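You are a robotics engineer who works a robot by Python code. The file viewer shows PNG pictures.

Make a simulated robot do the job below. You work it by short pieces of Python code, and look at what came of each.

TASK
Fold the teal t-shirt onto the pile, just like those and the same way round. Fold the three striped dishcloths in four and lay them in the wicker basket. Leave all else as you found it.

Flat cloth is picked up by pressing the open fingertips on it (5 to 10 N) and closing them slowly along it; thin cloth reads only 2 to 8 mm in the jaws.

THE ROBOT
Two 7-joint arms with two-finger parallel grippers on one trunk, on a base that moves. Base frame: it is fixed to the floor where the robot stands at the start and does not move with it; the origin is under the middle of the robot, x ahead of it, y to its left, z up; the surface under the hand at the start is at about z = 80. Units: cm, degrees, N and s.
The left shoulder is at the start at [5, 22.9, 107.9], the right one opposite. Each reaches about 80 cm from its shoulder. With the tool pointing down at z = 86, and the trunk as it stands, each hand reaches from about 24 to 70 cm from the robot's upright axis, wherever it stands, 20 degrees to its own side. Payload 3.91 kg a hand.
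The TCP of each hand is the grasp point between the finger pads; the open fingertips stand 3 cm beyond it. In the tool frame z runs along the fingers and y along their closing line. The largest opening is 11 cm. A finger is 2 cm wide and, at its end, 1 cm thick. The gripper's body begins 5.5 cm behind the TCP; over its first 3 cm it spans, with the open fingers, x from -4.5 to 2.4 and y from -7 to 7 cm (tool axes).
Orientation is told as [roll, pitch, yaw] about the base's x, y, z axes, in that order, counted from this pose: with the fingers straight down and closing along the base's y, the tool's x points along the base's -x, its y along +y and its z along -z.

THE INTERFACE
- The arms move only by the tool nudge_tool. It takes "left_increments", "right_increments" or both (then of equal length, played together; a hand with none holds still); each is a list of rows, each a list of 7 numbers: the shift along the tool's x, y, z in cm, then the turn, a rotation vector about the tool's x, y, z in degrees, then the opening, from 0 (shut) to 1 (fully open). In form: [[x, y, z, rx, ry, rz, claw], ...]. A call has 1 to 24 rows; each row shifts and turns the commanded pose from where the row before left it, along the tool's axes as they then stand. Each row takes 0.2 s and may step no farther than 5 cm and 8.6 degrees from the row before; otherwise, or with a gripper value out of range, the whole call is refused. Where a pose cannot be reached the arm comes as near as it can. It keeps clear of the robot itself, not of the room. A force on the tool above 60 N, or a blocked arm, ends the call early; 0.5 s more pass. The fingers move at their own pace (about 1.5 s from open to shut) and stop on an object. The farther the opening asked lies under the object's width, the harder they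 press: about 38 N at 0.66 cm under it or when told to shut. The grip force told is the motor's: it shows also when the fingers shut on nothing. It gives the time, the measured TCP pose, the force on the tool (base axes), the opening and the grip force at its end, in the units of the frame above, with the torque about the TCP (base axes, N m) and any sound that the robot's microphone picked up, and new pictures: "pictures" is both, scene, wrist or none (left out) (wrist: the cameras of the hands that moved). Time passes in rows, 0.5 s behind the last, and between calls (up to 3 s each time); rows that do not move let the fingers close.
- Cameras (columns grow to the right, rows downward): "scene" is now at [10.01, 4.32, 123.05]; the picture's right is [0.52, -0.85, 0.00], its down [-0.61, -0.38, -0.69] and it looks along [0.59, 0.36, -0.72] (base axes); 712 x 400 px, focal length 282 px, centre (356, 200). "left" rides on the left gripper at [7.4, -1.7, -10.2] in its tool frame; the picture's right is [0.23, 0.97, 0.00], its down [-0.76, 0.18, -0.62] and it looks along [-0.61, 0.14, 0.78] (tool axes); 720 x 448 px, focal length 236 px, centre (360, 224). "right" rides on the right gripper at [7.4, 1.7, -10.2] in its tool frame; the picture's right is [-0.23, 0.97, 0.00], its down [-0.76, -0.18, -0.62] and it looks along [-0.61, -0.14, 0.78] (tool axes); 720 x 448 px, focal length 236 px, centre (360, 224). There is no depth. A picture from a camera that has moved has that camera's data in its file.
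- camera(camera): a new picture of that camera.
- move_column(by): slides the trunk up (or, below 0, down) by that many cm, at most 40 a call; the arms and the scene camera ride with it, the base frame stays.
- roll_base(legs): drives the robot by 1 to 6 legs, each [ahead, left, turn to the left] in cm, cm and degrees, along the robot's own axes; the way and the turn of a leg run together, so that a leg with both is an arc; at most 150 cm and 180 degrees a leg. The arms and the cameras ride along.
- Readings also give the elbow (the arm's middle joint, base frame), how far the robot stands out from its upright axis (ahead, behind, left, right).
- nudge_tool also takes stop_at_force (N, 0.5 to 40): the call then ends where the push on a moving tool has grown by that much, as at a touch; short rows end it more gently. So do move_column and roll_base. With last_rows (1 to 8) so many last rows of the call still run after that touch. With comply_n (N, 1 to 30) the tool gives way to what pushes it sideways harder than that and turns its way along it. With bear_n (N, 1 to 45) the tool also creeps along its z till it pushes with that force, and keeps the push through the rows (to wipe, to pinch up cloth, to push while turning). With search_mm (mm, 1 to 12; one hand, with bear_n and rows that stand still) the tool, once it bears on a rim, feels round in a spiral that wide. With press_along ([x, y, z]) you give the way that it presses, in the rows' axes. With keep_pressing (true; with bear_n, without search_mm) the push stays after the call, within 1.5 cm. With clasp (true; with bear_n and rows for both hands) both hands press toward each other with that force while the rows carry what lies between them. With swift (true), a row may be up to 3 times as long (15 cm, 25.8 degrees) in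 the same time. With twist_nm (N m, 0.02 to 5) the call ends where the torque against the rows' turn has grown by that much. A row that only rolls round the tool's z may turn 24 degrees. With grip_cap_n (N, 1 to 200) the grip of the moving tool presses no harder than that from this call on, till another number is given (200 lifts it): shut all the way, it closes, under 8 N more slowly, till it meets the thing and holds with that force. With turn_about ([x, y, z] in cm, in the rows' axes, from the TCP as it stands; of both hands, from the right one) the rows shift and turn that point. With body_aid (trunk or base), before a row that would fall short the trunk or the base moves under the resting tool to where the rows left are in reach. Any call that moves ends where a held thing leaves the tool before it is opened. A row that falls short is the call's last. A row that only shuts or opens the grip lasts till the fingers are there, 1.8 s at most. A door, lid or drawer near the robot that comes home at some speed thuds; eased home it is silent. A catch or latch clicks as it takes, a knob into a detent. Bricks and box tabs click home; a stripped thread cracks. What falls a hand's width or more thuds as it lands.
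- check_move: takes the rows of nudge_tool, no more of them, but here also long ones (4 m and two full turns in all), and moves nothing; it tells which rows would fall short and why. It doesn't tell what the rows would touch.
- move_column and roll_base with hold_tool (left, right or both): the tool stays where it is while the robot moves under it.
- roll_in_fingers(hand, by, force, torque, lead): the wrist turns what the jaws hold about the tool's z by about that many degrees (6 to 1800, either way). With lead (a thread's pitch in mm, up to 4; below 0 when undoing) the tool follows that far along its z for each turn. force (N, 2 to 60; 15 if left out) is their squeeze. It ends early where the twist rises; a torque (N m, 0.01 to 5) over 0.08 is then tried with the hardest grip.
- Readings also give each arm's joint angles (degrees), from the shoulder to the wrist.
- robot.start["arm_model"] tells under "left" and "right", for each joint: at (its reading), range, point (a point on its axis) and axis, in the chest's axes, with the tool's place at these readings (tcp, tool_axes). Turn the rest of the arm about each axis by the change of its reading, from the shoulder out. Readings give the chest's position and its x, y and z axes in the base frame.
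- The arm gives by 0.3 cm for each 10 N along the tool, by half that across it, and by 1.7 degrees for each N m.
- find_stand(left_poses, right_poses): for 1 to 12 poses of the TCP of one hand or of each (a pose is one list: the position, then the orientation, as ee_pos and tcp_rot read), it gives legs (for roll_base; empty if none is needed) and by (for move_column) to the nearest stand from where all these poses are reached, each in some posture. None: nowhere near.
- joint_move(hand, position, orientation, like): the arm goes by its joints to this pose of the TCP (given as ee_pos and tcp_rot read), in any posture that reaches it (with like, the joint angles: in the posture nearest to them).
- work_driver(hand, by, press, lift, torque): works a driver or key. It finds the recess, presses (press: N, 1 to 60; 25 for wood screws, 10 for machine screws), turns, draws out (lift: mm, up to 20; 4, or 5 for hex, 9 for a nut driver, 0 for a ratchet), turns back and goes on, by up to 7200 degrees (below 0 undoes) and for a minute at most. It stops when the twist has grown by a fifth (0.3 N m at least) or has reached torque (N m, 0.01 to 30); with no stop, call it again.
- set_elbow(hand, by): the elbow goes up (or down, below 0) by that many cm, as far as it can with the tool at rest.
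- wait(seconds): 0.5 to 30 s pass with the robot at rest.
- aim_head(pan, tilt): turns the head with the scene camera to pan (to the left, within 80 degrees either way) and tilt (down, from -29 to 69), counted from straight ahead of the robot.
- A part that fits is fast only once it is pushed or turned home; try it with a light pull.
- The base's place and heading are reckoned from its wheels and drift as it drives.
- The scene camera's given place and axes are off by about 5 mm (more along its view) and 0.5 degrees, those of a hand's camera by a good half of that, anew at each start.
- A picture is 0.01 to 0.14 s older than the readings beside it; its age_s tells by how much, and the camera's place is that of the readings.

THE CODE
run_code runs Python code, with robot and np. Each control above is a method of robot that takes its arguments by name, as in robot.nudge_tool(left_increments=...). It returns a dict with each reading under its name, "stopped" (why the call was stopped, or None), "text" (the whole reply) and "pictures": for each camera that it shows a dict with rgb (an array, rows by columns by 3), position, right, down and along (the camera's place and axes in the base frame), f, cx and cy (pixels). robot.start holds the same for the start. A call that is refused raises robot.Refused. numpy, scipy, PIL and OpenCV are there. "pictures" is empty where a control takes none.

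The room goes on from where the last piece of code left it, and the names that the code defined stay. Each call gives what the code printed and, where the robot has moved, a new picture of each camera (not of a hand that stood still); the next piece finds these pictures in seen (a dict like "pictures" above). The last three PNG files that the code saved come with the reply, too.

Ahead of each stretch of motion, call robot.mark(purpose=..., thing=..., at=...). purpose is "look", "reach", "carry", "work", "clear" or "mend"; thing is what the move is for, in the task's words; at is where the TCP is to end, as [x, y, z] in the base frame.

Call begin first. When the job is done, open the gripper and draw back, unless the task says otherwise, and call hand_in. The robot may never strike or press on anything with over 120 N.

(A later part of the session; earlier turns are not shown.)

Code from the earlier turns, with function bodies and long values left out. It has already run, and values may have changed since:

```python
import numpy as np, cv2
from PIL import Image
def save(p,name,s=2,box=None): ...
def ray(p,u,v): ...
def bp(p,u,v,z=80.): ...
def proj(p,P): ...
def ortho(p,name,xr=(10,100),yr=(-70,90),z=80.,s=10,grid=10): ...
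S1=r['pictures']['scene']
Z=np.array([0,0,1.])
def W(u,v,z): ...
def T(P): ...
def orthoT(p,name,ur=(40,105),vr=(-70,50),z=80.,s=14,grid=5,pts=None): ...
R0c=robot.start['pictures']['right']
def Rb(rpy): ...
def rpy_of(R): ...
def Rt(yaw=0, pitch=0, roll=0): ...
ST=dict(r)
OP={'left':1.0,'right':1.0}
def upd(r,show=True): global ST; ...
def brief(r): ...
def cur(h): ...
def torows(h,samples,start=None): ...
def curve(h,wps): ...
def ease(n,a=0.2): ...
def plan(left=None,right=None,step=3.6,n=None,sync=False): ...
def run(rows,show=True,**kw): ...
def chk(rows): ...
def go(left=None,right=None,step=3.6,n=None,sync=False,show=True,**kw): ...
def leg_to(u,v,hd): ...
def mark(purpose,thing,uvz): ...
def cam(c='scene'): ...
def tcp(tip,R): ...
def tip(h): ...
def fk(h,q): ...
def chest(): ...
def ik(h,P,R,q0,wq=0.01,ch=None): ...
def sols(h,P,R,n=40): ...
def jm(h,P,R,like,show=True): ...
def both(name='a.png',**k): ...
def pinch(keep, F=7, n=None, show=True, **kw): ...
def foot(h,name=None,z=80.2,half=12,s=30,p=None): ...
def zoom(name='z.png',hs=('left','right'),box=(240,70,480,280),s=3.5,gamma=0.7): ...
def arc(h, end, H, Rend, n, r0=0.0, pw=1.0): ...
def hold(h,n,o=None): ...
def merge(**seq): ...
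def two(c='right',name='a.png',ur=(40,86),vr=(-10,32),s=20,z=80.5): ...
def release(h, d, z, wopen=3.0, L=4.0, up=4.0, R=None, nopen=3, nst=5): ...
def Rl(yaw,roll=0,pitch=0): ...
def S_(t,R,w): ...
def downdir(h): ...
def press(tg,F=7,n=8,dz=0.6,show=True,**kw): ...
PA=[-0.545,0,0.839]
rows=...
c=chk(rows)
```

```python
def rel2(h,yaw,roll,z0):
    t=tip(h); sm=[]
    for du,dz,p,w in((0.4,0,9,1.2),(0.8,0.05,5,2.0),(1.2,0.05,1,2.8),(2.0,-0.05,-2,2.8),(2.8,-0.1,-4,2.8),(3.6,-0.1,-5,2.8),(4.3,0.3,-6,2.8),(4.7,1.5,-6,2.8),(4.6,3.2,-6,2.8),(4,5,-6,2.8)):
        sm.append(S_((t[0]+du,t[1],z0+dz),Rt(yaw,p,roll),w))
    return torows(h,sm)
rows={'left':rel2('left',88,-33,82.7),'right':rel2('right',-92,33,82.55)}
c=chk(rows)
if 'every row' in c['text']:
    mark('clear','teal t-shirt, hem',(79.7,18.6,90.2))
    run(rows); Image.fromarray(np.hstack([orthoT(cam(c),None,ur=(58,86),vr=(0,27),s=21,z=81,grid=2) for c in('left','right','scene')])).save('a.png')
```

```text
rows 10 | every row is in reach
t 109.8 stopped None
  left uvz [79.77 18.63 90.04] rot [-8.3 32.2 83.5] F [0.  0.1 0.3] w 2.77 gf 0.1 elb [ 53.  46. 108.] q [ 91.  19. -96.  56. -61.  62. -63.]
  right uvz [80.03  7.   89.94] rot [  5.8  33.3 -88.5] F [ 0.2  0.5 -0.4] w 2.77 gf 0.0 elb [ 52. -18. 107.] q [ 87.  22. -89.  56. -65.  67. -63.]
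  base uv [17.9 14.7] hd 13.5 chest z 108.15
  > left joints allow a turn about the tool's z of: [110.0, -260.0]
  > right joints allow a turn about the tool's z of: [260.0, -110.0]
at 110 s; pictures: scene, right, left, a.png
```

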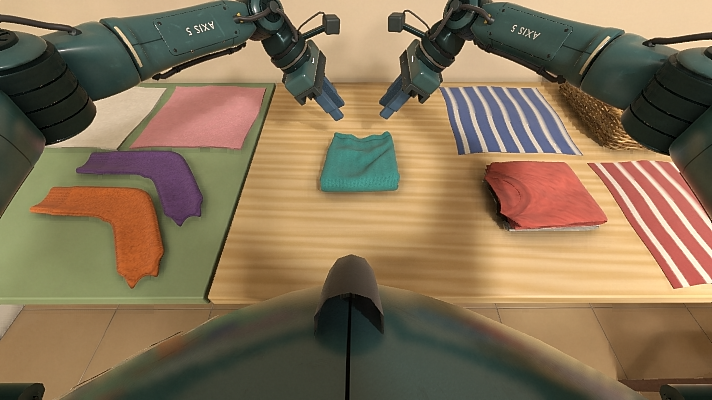

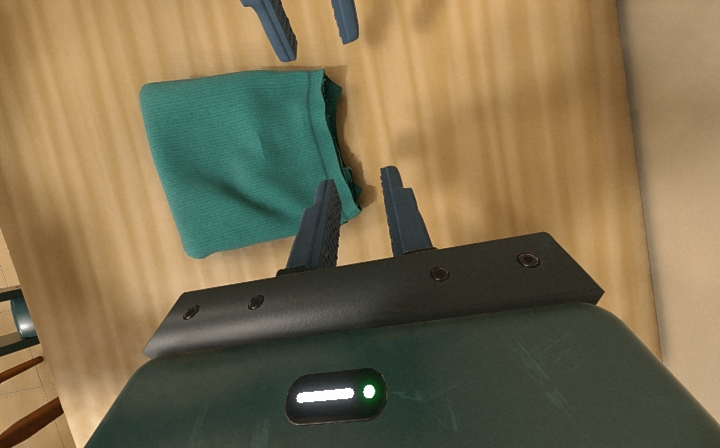

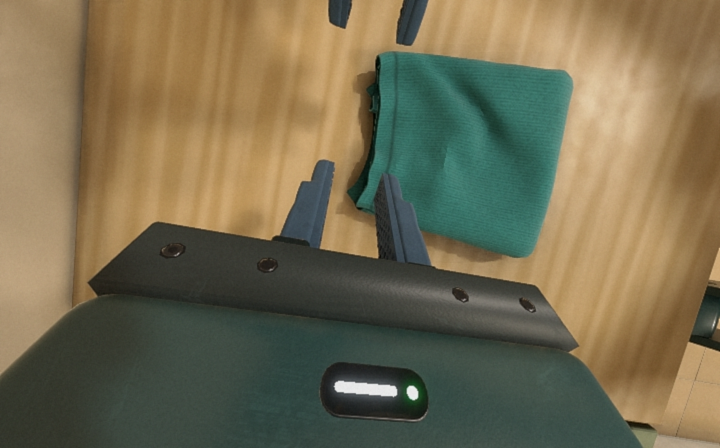

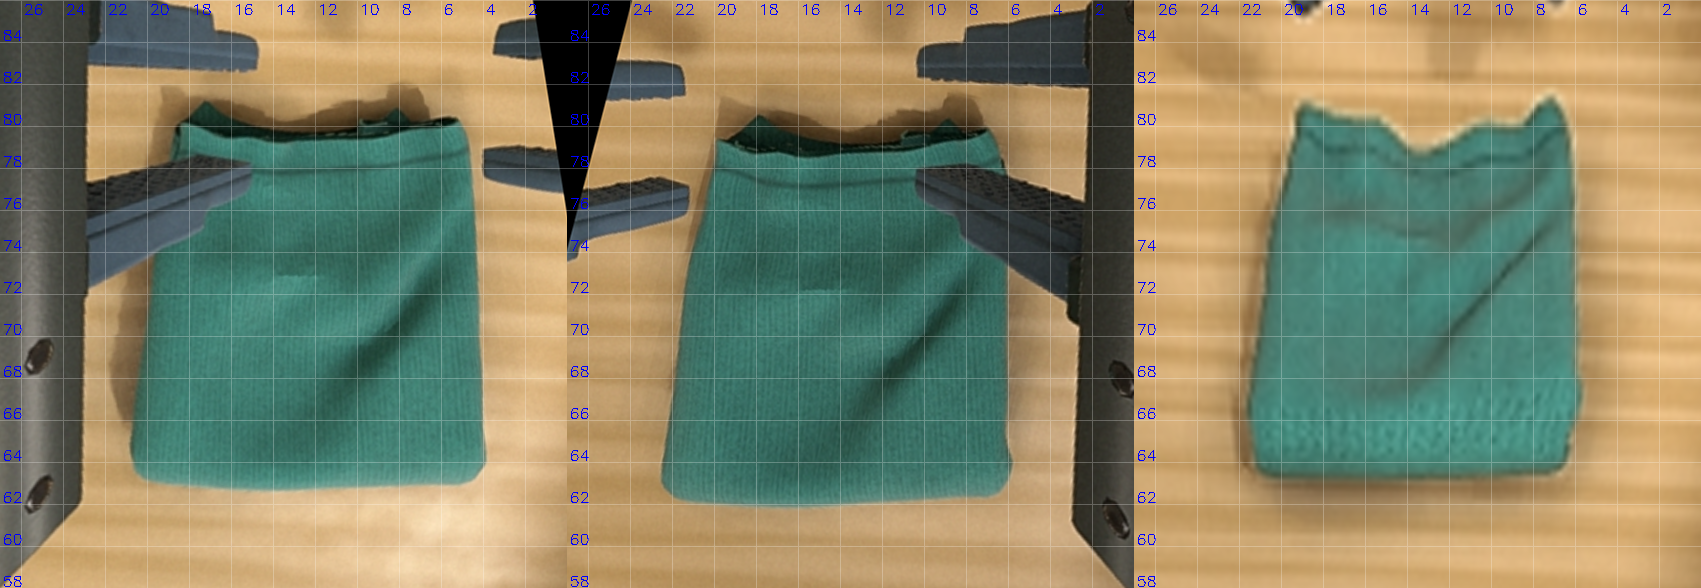

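```python
print('chair foot',T(bp(S1,452,300,0)), 'other foot',T(bp(S1,549,389,0)))
print('R0 feet',T(bp(R0c,214,146,0)),T(bp(R0c,117,41,0)))
print('seat corners z45',[np.round(T(bp(S1,*q,45)),0) for q in((492,245),(535,197),(575,315))])
print('stool',T(bp(S1,463,165,0)))
a=orthoT(S1,None,ur=(-40,80),vr=(-130,-10),z=0,s=7,grid=10); b=orthoT(R0c,None,ur=(-40,80),vr=(-130,-10),z=0,s=7,grid=10)
Image.fromarray(np.hstack([a,b])).save('a.png')
save(R0c,'b.png',3,(0,0,400,400))
```

```text
chair foot [ 37.37051941 -81.72214285   0.        ] other foot [-7.72820570e+00 -8.27418626e+01  1.42108547e-14]
R0 feet [ 39.72012522 -84.18731222   0.        ] [ -5.78242419 -84.9701144    0.        ]
seat corners z45 [array([ 33., -82.,  45.]), array([  37., -119.,   45.]), array([  4., -79.,  45.])]
stool [ 104.98070662 -175.78482357    0.        ]
at 110 s; pictures: a.png, b.png
```

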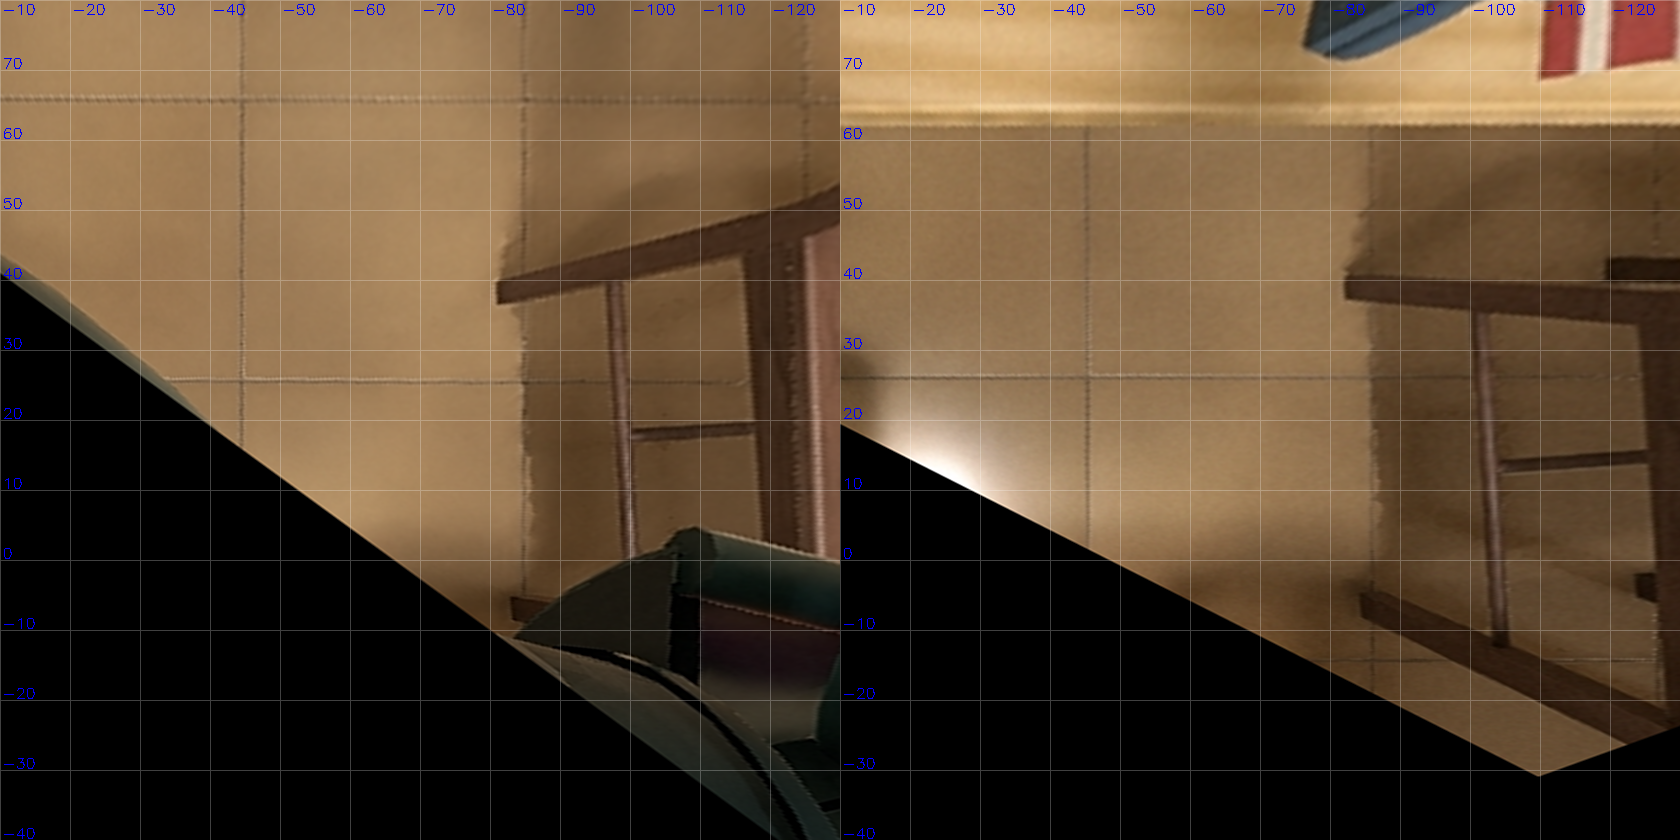

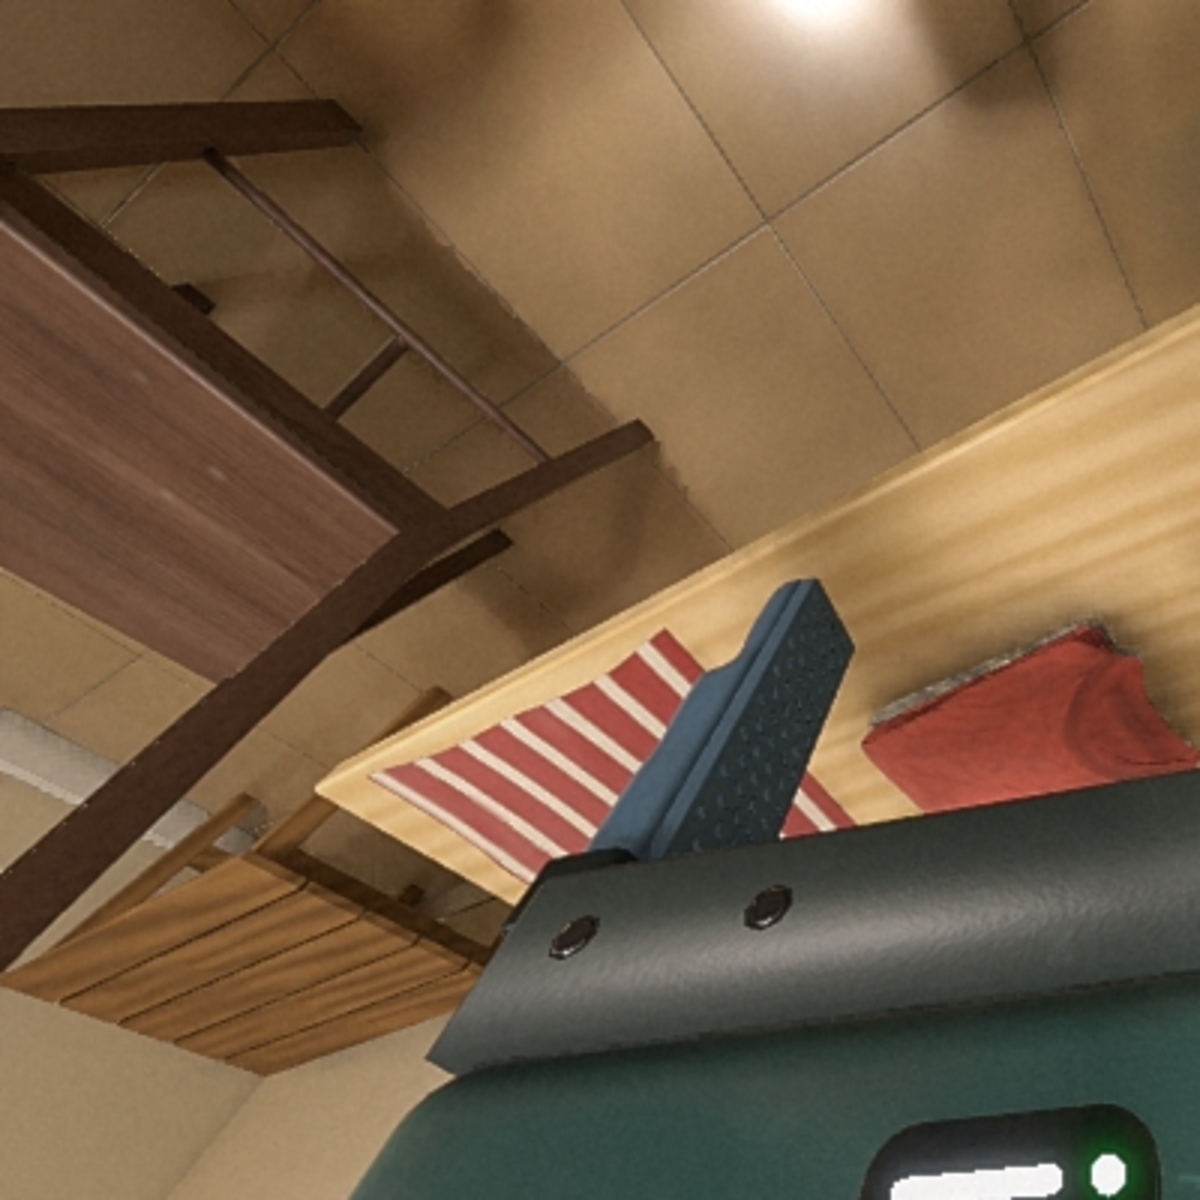

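```python
mark('reach','teal t-shirt, collar end',tuple(T(ST['left_ee_pos'])))
r=upd(robot.roll_base(legs=[leg_to(18.5,-12,14)],hold_tool='left'))
orthoT(r['pictures']['scene'],'a.png',ur=(40,105),vr=(-68,30),s=16,z=80.3)
```

```text
t 115.6 stopped None
  left uvz [79.77 19.1  90.11] rot [-8.  32.4 84.1] F [0.  0.  0.2] w 2.77 gf 0.1 elb [ 48.  31. 107.] q [ 88.  42. -90.  48. -58.  80. -91.]
  right uvz [ 80.86 -18.61  89.92] rot [  5.7  33.3 -87.7] F [ 0.3  0.  -0.3] w 2.77 gf 0.0 elb [ 53. -44. 107.] q [ 87.  22. -89.  56. -65.  67. -63.]
  base uv [ 18.6 -11.5] hd 14.5 chest z 108.14
at 116 s; pictures: scene, right, left, a.png
```

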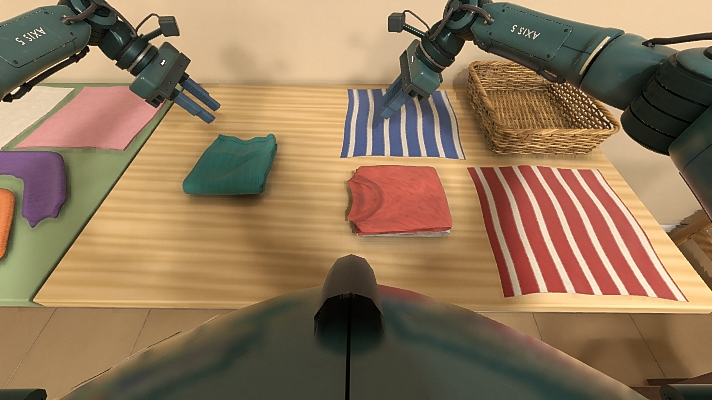

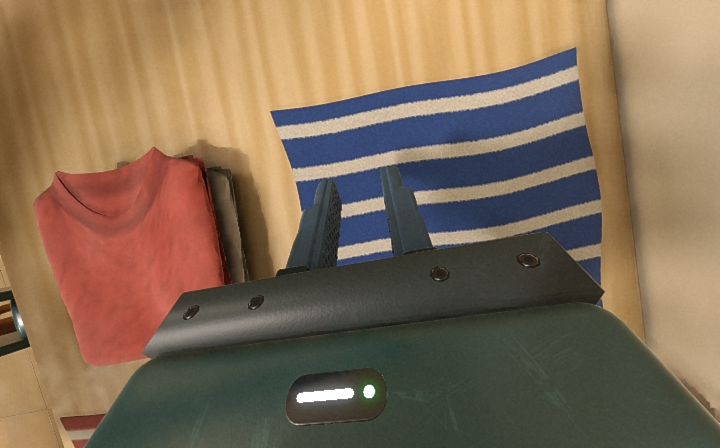

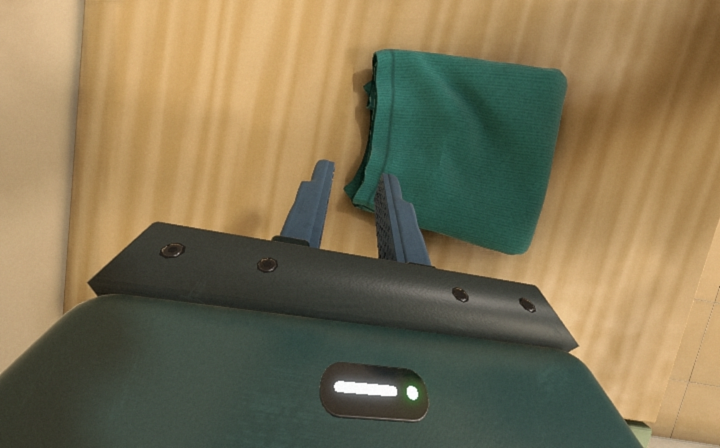

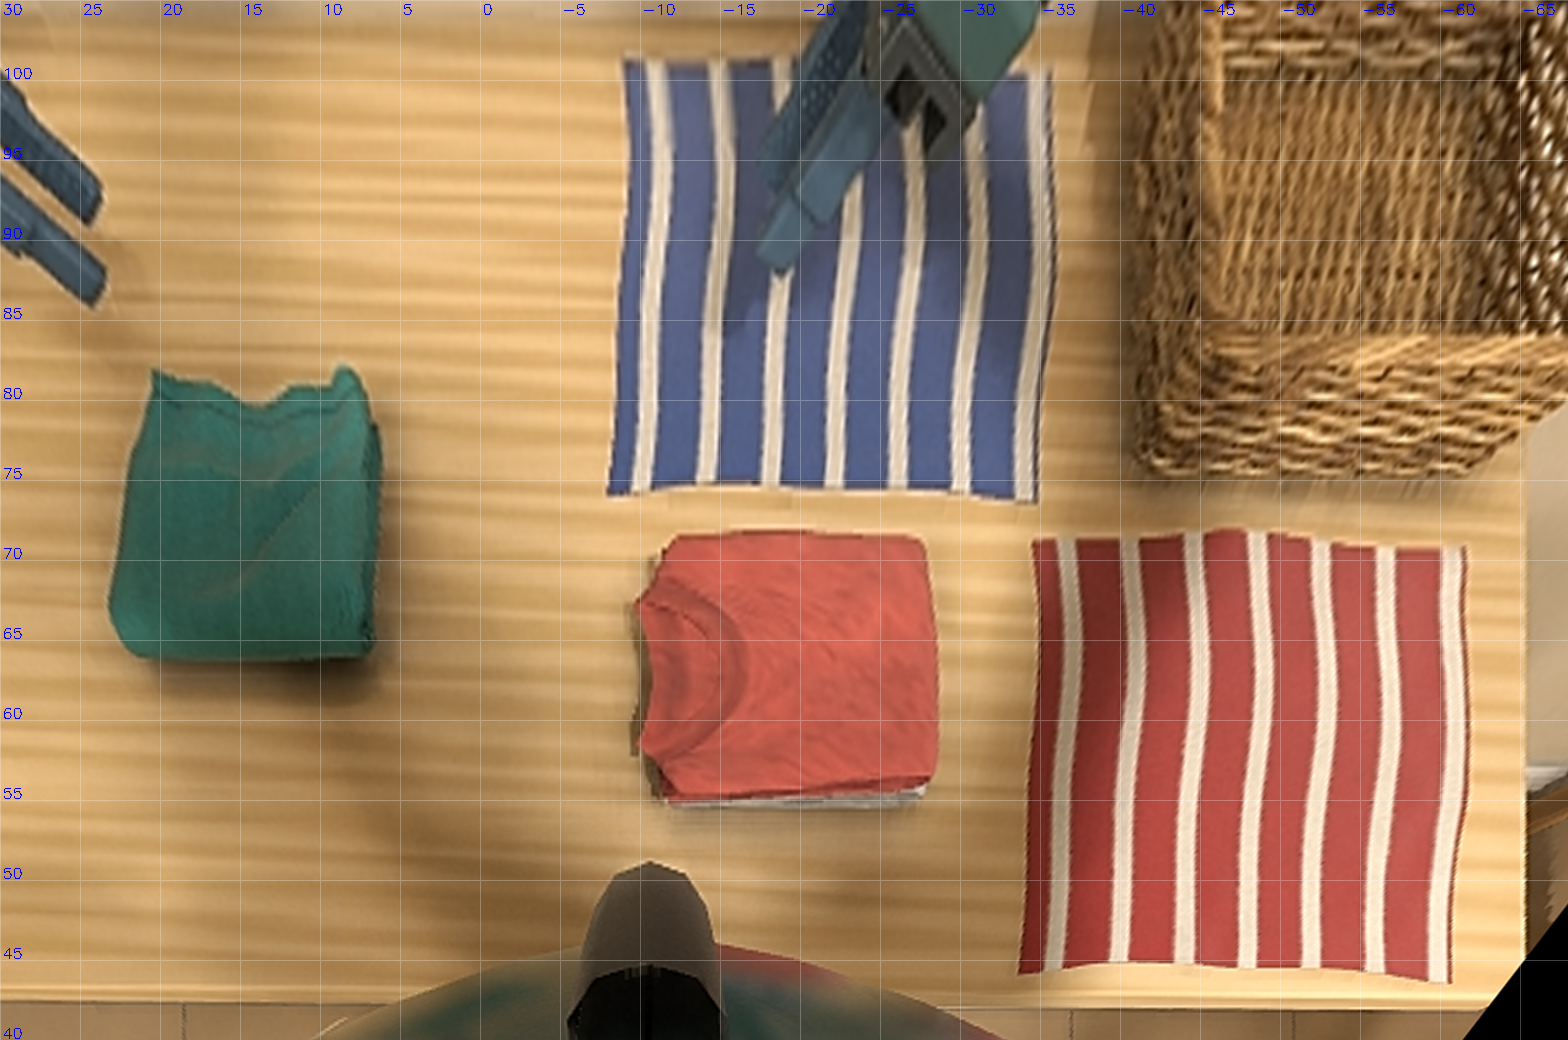

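```python
RL=Rt(88,8,0)
lr=plan(left=[(tcp((78.8,14.5,86.8),Rt(88,4,-10)),Rt(88,4,-10),4.2),(tcp((78,13.4,83.6),RL),RL,4.2)],step=3)['left']
RR=Rt(-90,-3,15)
rr=plan(right=[(tcp((70,-30,93),Rt(-90,-4,25)),Rt(-90,-4,25),2.8),(tcp((54,-54,94),RR),RR,2.8)],step=4.2)['right']
rows=merge(left=lr,right=rr)
c=chk(rows)
if 'every row' in c['text']:
    mark('reach','teal t-shirt, collar end',tcp((78,13.4,83.6),RL))
    run(rows); print(tip('left')); a=foot('left',None,half=9,s=45,z=80.2); b=foot('left',None,half=9,s=45,z=81.5); Image.fromarray(np.hstack([a[:809,:809],b[:809,:809]])).save('a.png')
```

```text
rows 13 | every row is in reach
t 118.6 stopped None
  left uvz [78.38 13.41 86.56] rot [ 7.9  0.3 88.1] F [ 0.3 -0.1 -0.2] w 4.25 gf 0.0 elb [ 53.  23. 109.] q [  93.   24. -105.   48.  -76.   89.  -70.]
  right uvz [ 53.78 -54.79  96.91] rot [  3.4  15.  -89.3] F [ 0.3 -0.1  0.1] w 2.77 gf 0.0 elb [ 24. -65. 108.] q [100.  94. -86. 108. -73.  96. -73.]
  base uv [ 18.7 -11.5] hd 14.6 chest z 108.25
  > left joints allow a turn about the tool's z of: [100.0, -250.0]
  > right joints allow a turn about the tool's z of: [240.0, -100.0]
[77.96885203 13.40414188 83.58851234]
at 119 s; pictures: scene, right, left, a.png
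```

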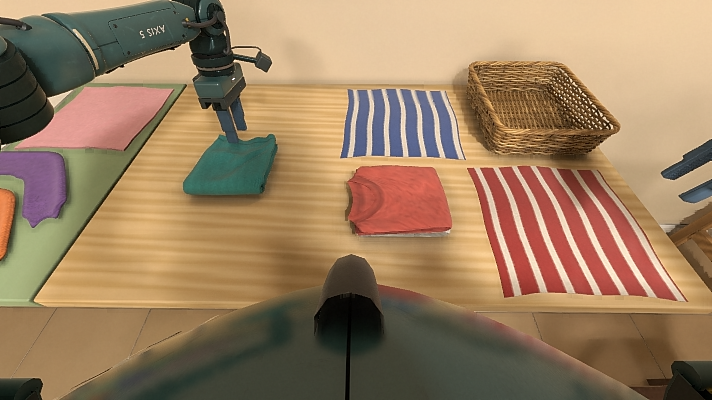

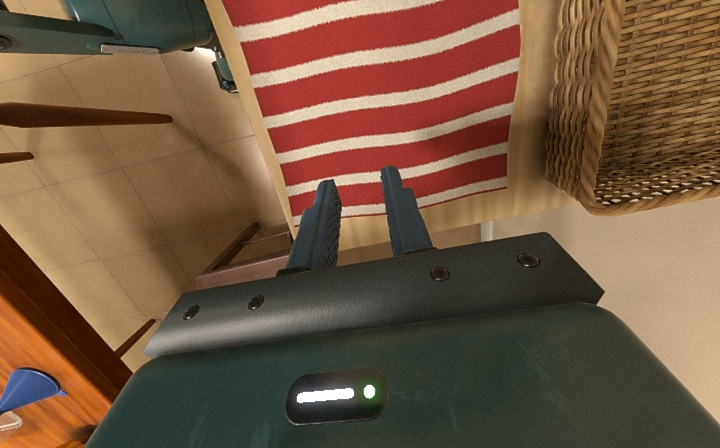

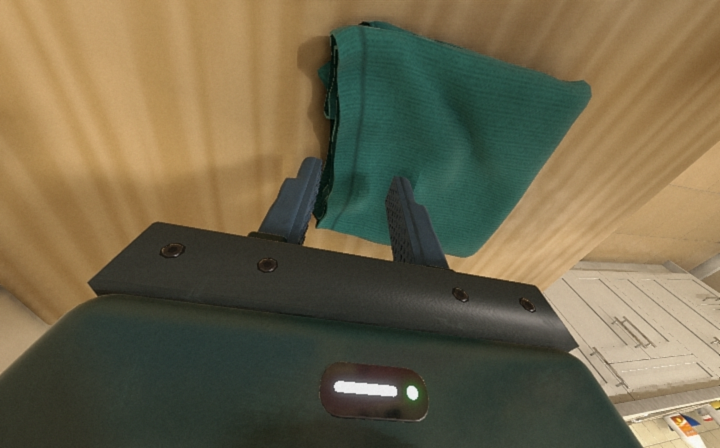

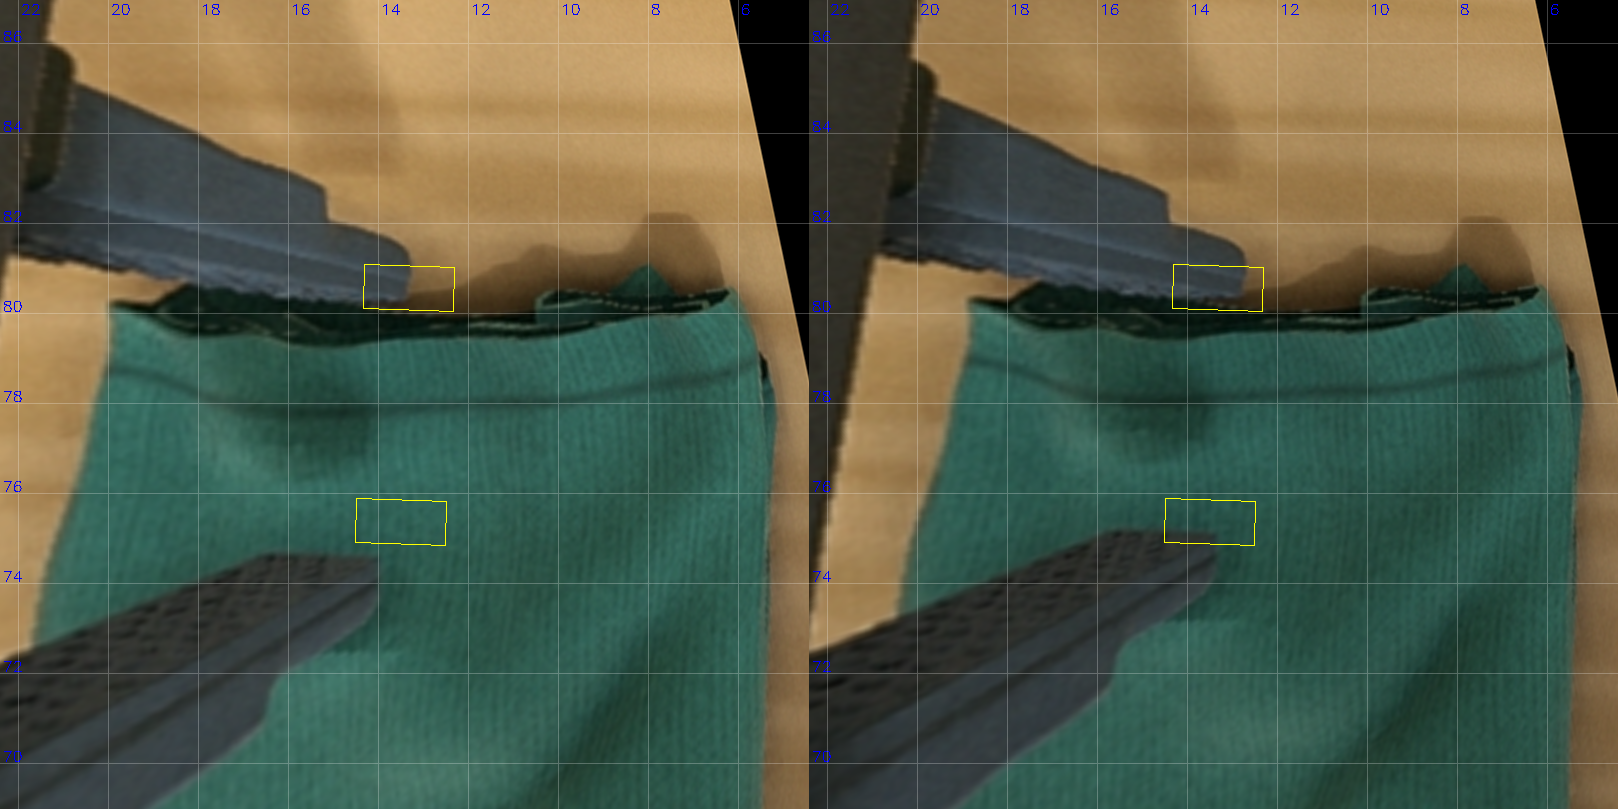

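```python
mark('reach','teal t-shirt, collar end',(76.5,13.1,83.5))
R=cur('left')[1]
go(left=[(tcp((78.05,13.1,81.6),R),R,4.2)],n=3,show=False)
PA=downdir('left')
press({'left':None},F=6,n=6,dz=0.4,press_along=PA); print(tip('left'))
r=pinch({'left':(-1,0)},F=6,press_along=PA); print(tip('left'))
zoom(hs=('left',),box=(240,0,600,260),s=4)
```

```text
t 121.0 stopped None
  left uvz [78.49 13.06 83.46] rot [ 7.7  0.3 88.1] F [-1.6  0.5  7.3] w 4.22 gf 0.1 elb [ 53.  22. 108.] q [  90.   23. -105.   46.  -76.   86.  -71.]
  right uvz [ 53.77 -54.75  96.91] rot [  3.3  14.9 -89.3] F [ 0.4  0.  -0.2] w 2.77 gf 0.1 elb [ 24. -65. 108.] q [100.  94. -86. 108. -73.  96. -73.]
  base uv [ 18.6 -11.5] hd 14.6 chest z 108.24
  > left joints allow a turn about the tool's z of: [100.0, -250.0]
[78.08858156 13.05703362 80.48709115]
t 124.0 stopped None
  left uvz [76.67 13.02 83.37] rot [ 7.7  0.1 88. ] F [1.9 0.  5.4] w 0.44 gf 37.7 elb [ 52.  24. 108.] q [  91.   28. -106.   55.  -77.   85.  -66.]
  right uvz [ 53.77 -54.77  96.9 ] rot [  3.3  14.9 -89.3] F [ 0.4  0.3 -0.2] w 2.77 gf 0.0 elb [ 24. -65. 108.] q [100.  94. -86. 108. -73.  96. -73.]
  base uv [ 18.7 -11.5] hd 14.6 chest z 108.23
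  > left joints allow a turn about the tool's z of: [100.0, -240.0]
[76.26509747 13.02814744 80.39705493]
at 124 s; pictures: scene, left, z.png
```

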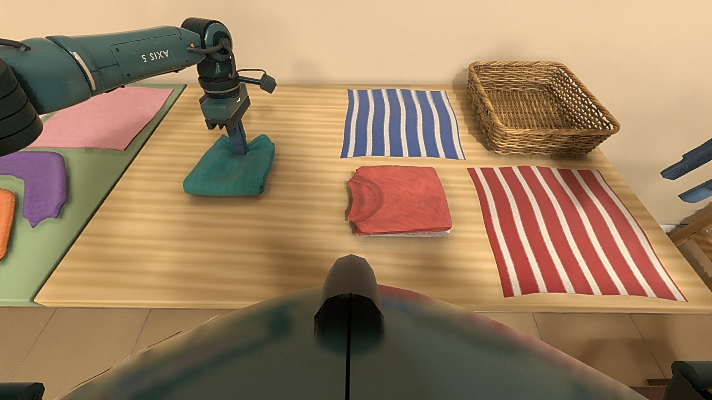

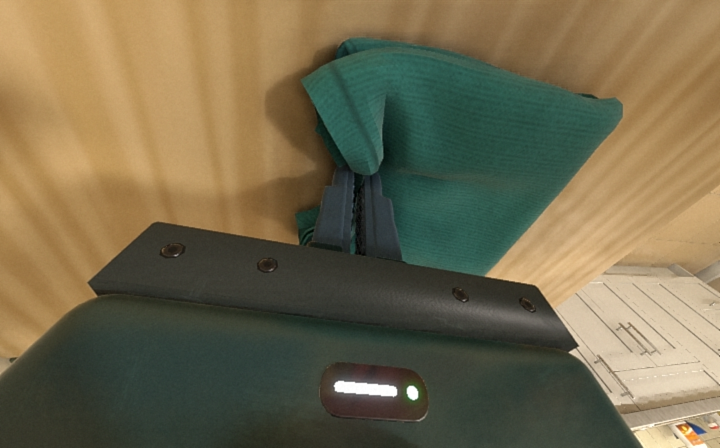

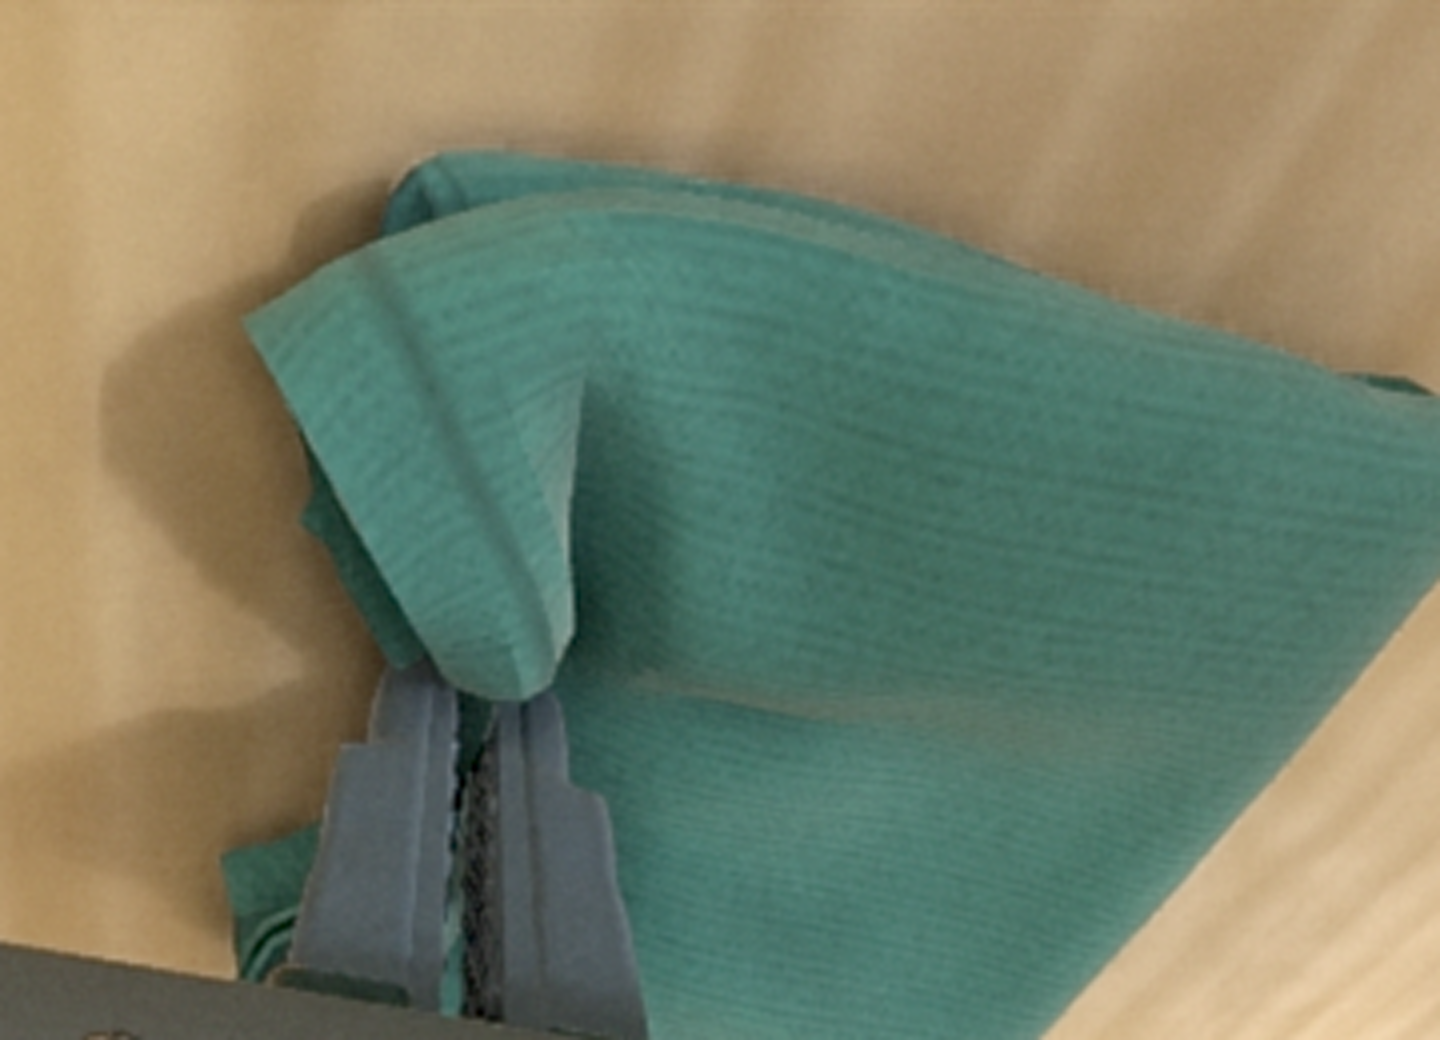

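```python
mark('carry','teal t-shirt',(73.5,13,90))
R=Rt(88,0,0)
go(left=[(tcp((75.6,13,83.5),Rt(88,4)),Rt(88,4),0),(tcp((73.5,13,87.5),R),R,0)],n=7)
zoom(hs=('left',),box=(200,0,560,260),s=4); save(cam(),'a.png',7,(165,80,305,210))
```

```text
t 125.9 stopped None
  left uvz [73.48 13.07 90.18] rot [ 0.3  0.1 87.9] F [ 0.4  0.3 -0.4] w 0.44 gf 37.6 elb [ 49.  30. 112.] q [ 100.   39. -104.   78.  -80.   84.  -55.]
  right uvz [ 53.8  -54.75  96.9 ] rot [  3.3  14.9 -89.3] F [0.5 0.4 0. ] w 2.77 gf 0.1 elb [ 24. -65. 108.] q [100.  94. -86. 108. -73.  96. -73.]
  base uv [ 18.7 -11.5] hd 14.5 chest z 108.21
  > left joints allow a turn about the tool's z of: [110.0, -230.0]
at 126 s; pictures: scene, left, z.png, a.png
```

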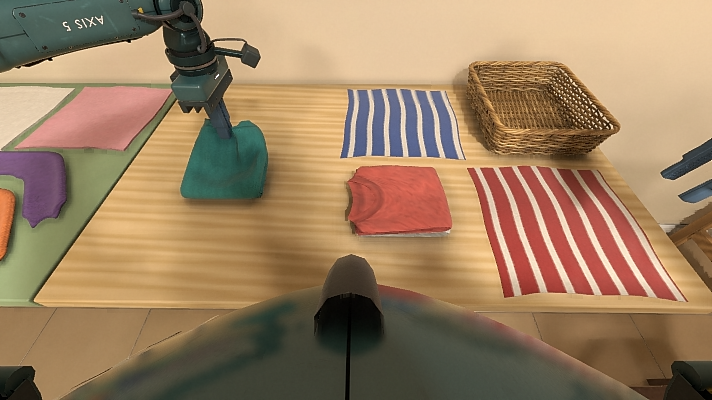

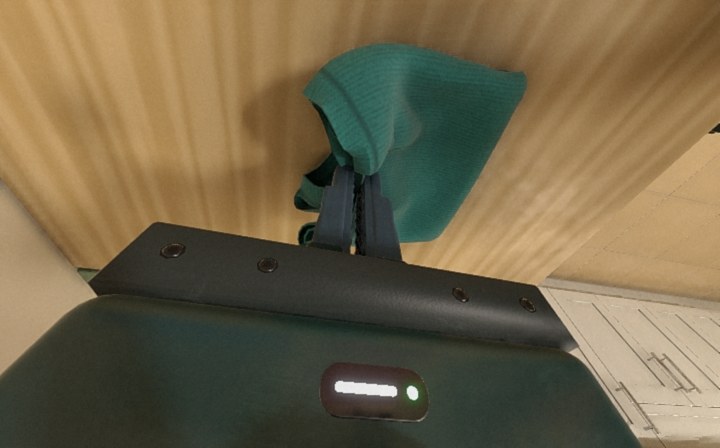

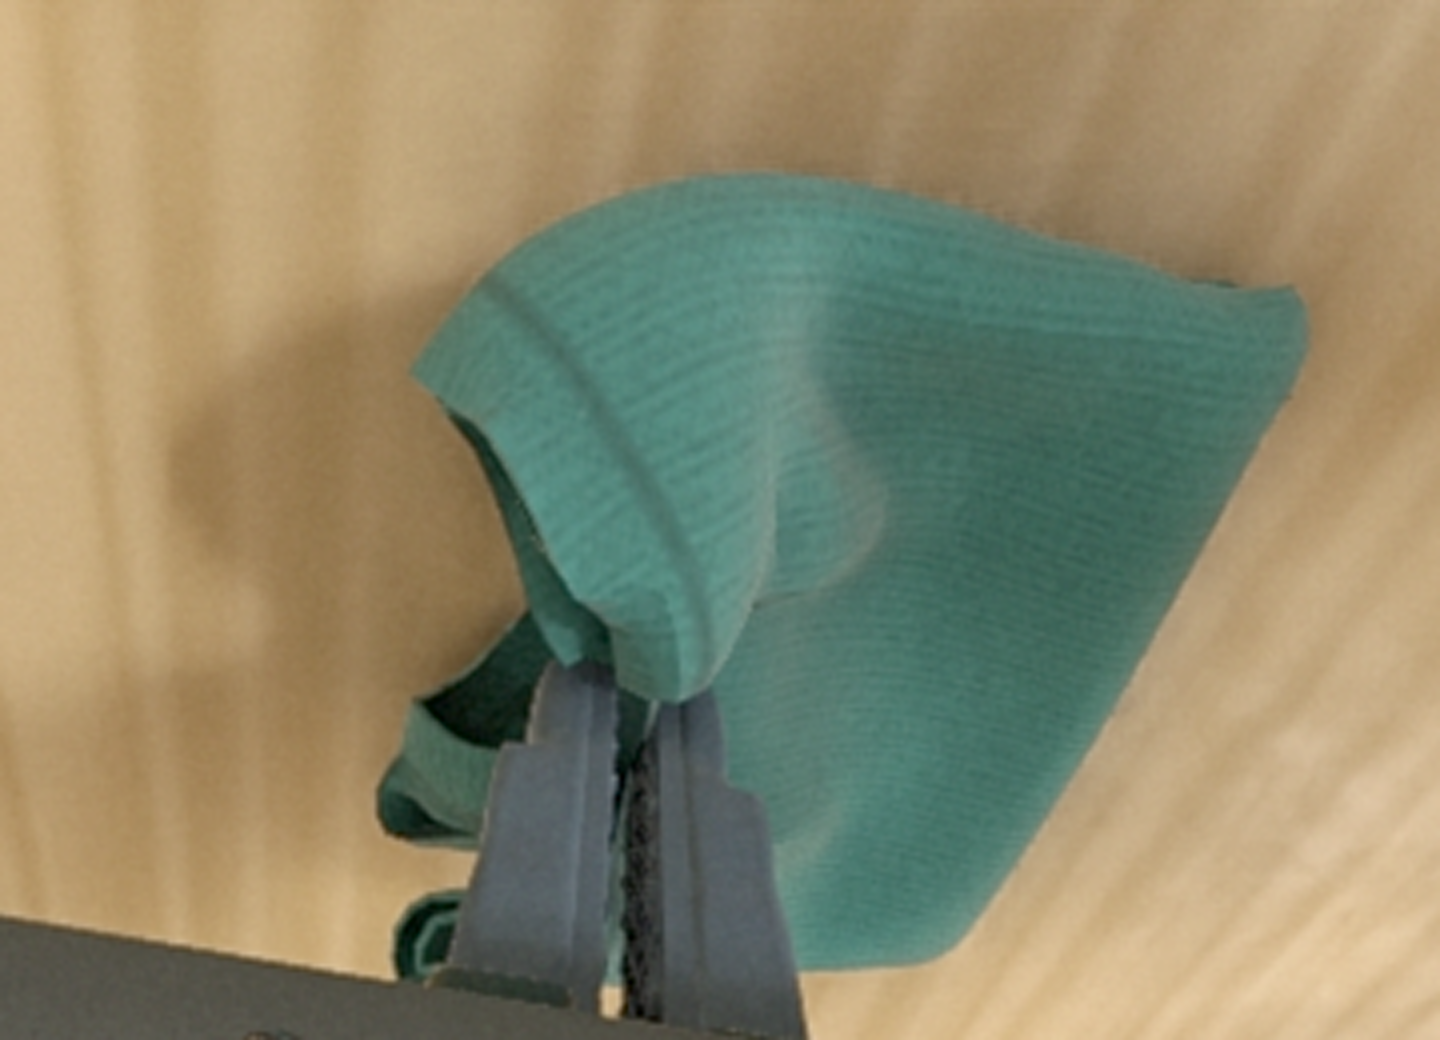

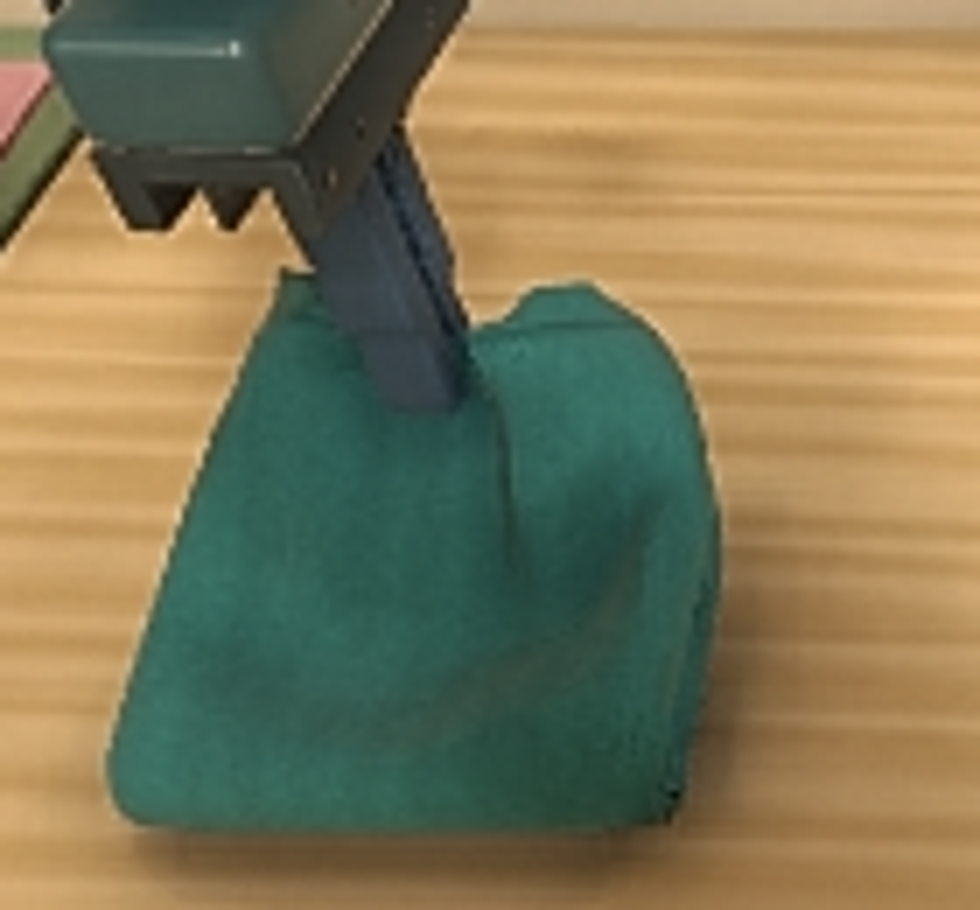

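```python
R1=Rt(80,0,0);R2=Rt(45,0,-4);R3=Rt(-1,0,-10)
rows=plan(left=[(tcp((68,12.5,94.5),R1),R1,0),(tcp((64,3,100),Rt(60,0,-2)),Rt(60,0,-2),0),(tcp((61.5,-12,101),Rt(25,0,-7)),Rt(25,0,-7),0),(tcp((60.8,-26.5,100),R3),R3,0)],step=2.7)
c=chk(rows)
if 'every row' in c['text']:
    mark('carry','teal t-shirt',tcp((60.8,-26.5,100),R3))
    run(rows); print(tip('left')); zoom(hs=('left',),box=(200,0,560,260),s=4); save(cam(),'a.png',5,(330,60,570,250)); save(cam('right'),'b.png',2)
```

```text
rows 25 | every row is in reach
t 131.8 stopped None
  left uvz [ 60.77 -25.95 103.02] rot [-10.1  -0.2  -0.9] F [ 0.   0.2 -0.2] w 0.41 gf 38.0 elb [ 53.   6. 117.] q [ 107.   -6.  -86.   71.  -72.   87. -102.]
  right uvz [ 53.8  -54.76  96.89] rot [  3.3  14.9 -89.3] F [ 0.4 -0.1 -0.1] w 2.77 gf 0.0 elb [ 24. -65. 108.] q [100.  94. -86. 108. -73.  96. -73.]
  base uv [ 18.7 -11.5] hd 14.5 chest z 108.31
  > left joints allow a turn about the tool's z of: [70.0, -300.0]
[ 60.76879649 -26.47788089 100.06650845]
at 132 s; pictures: scene, left, z.png, a.png, b.png
```

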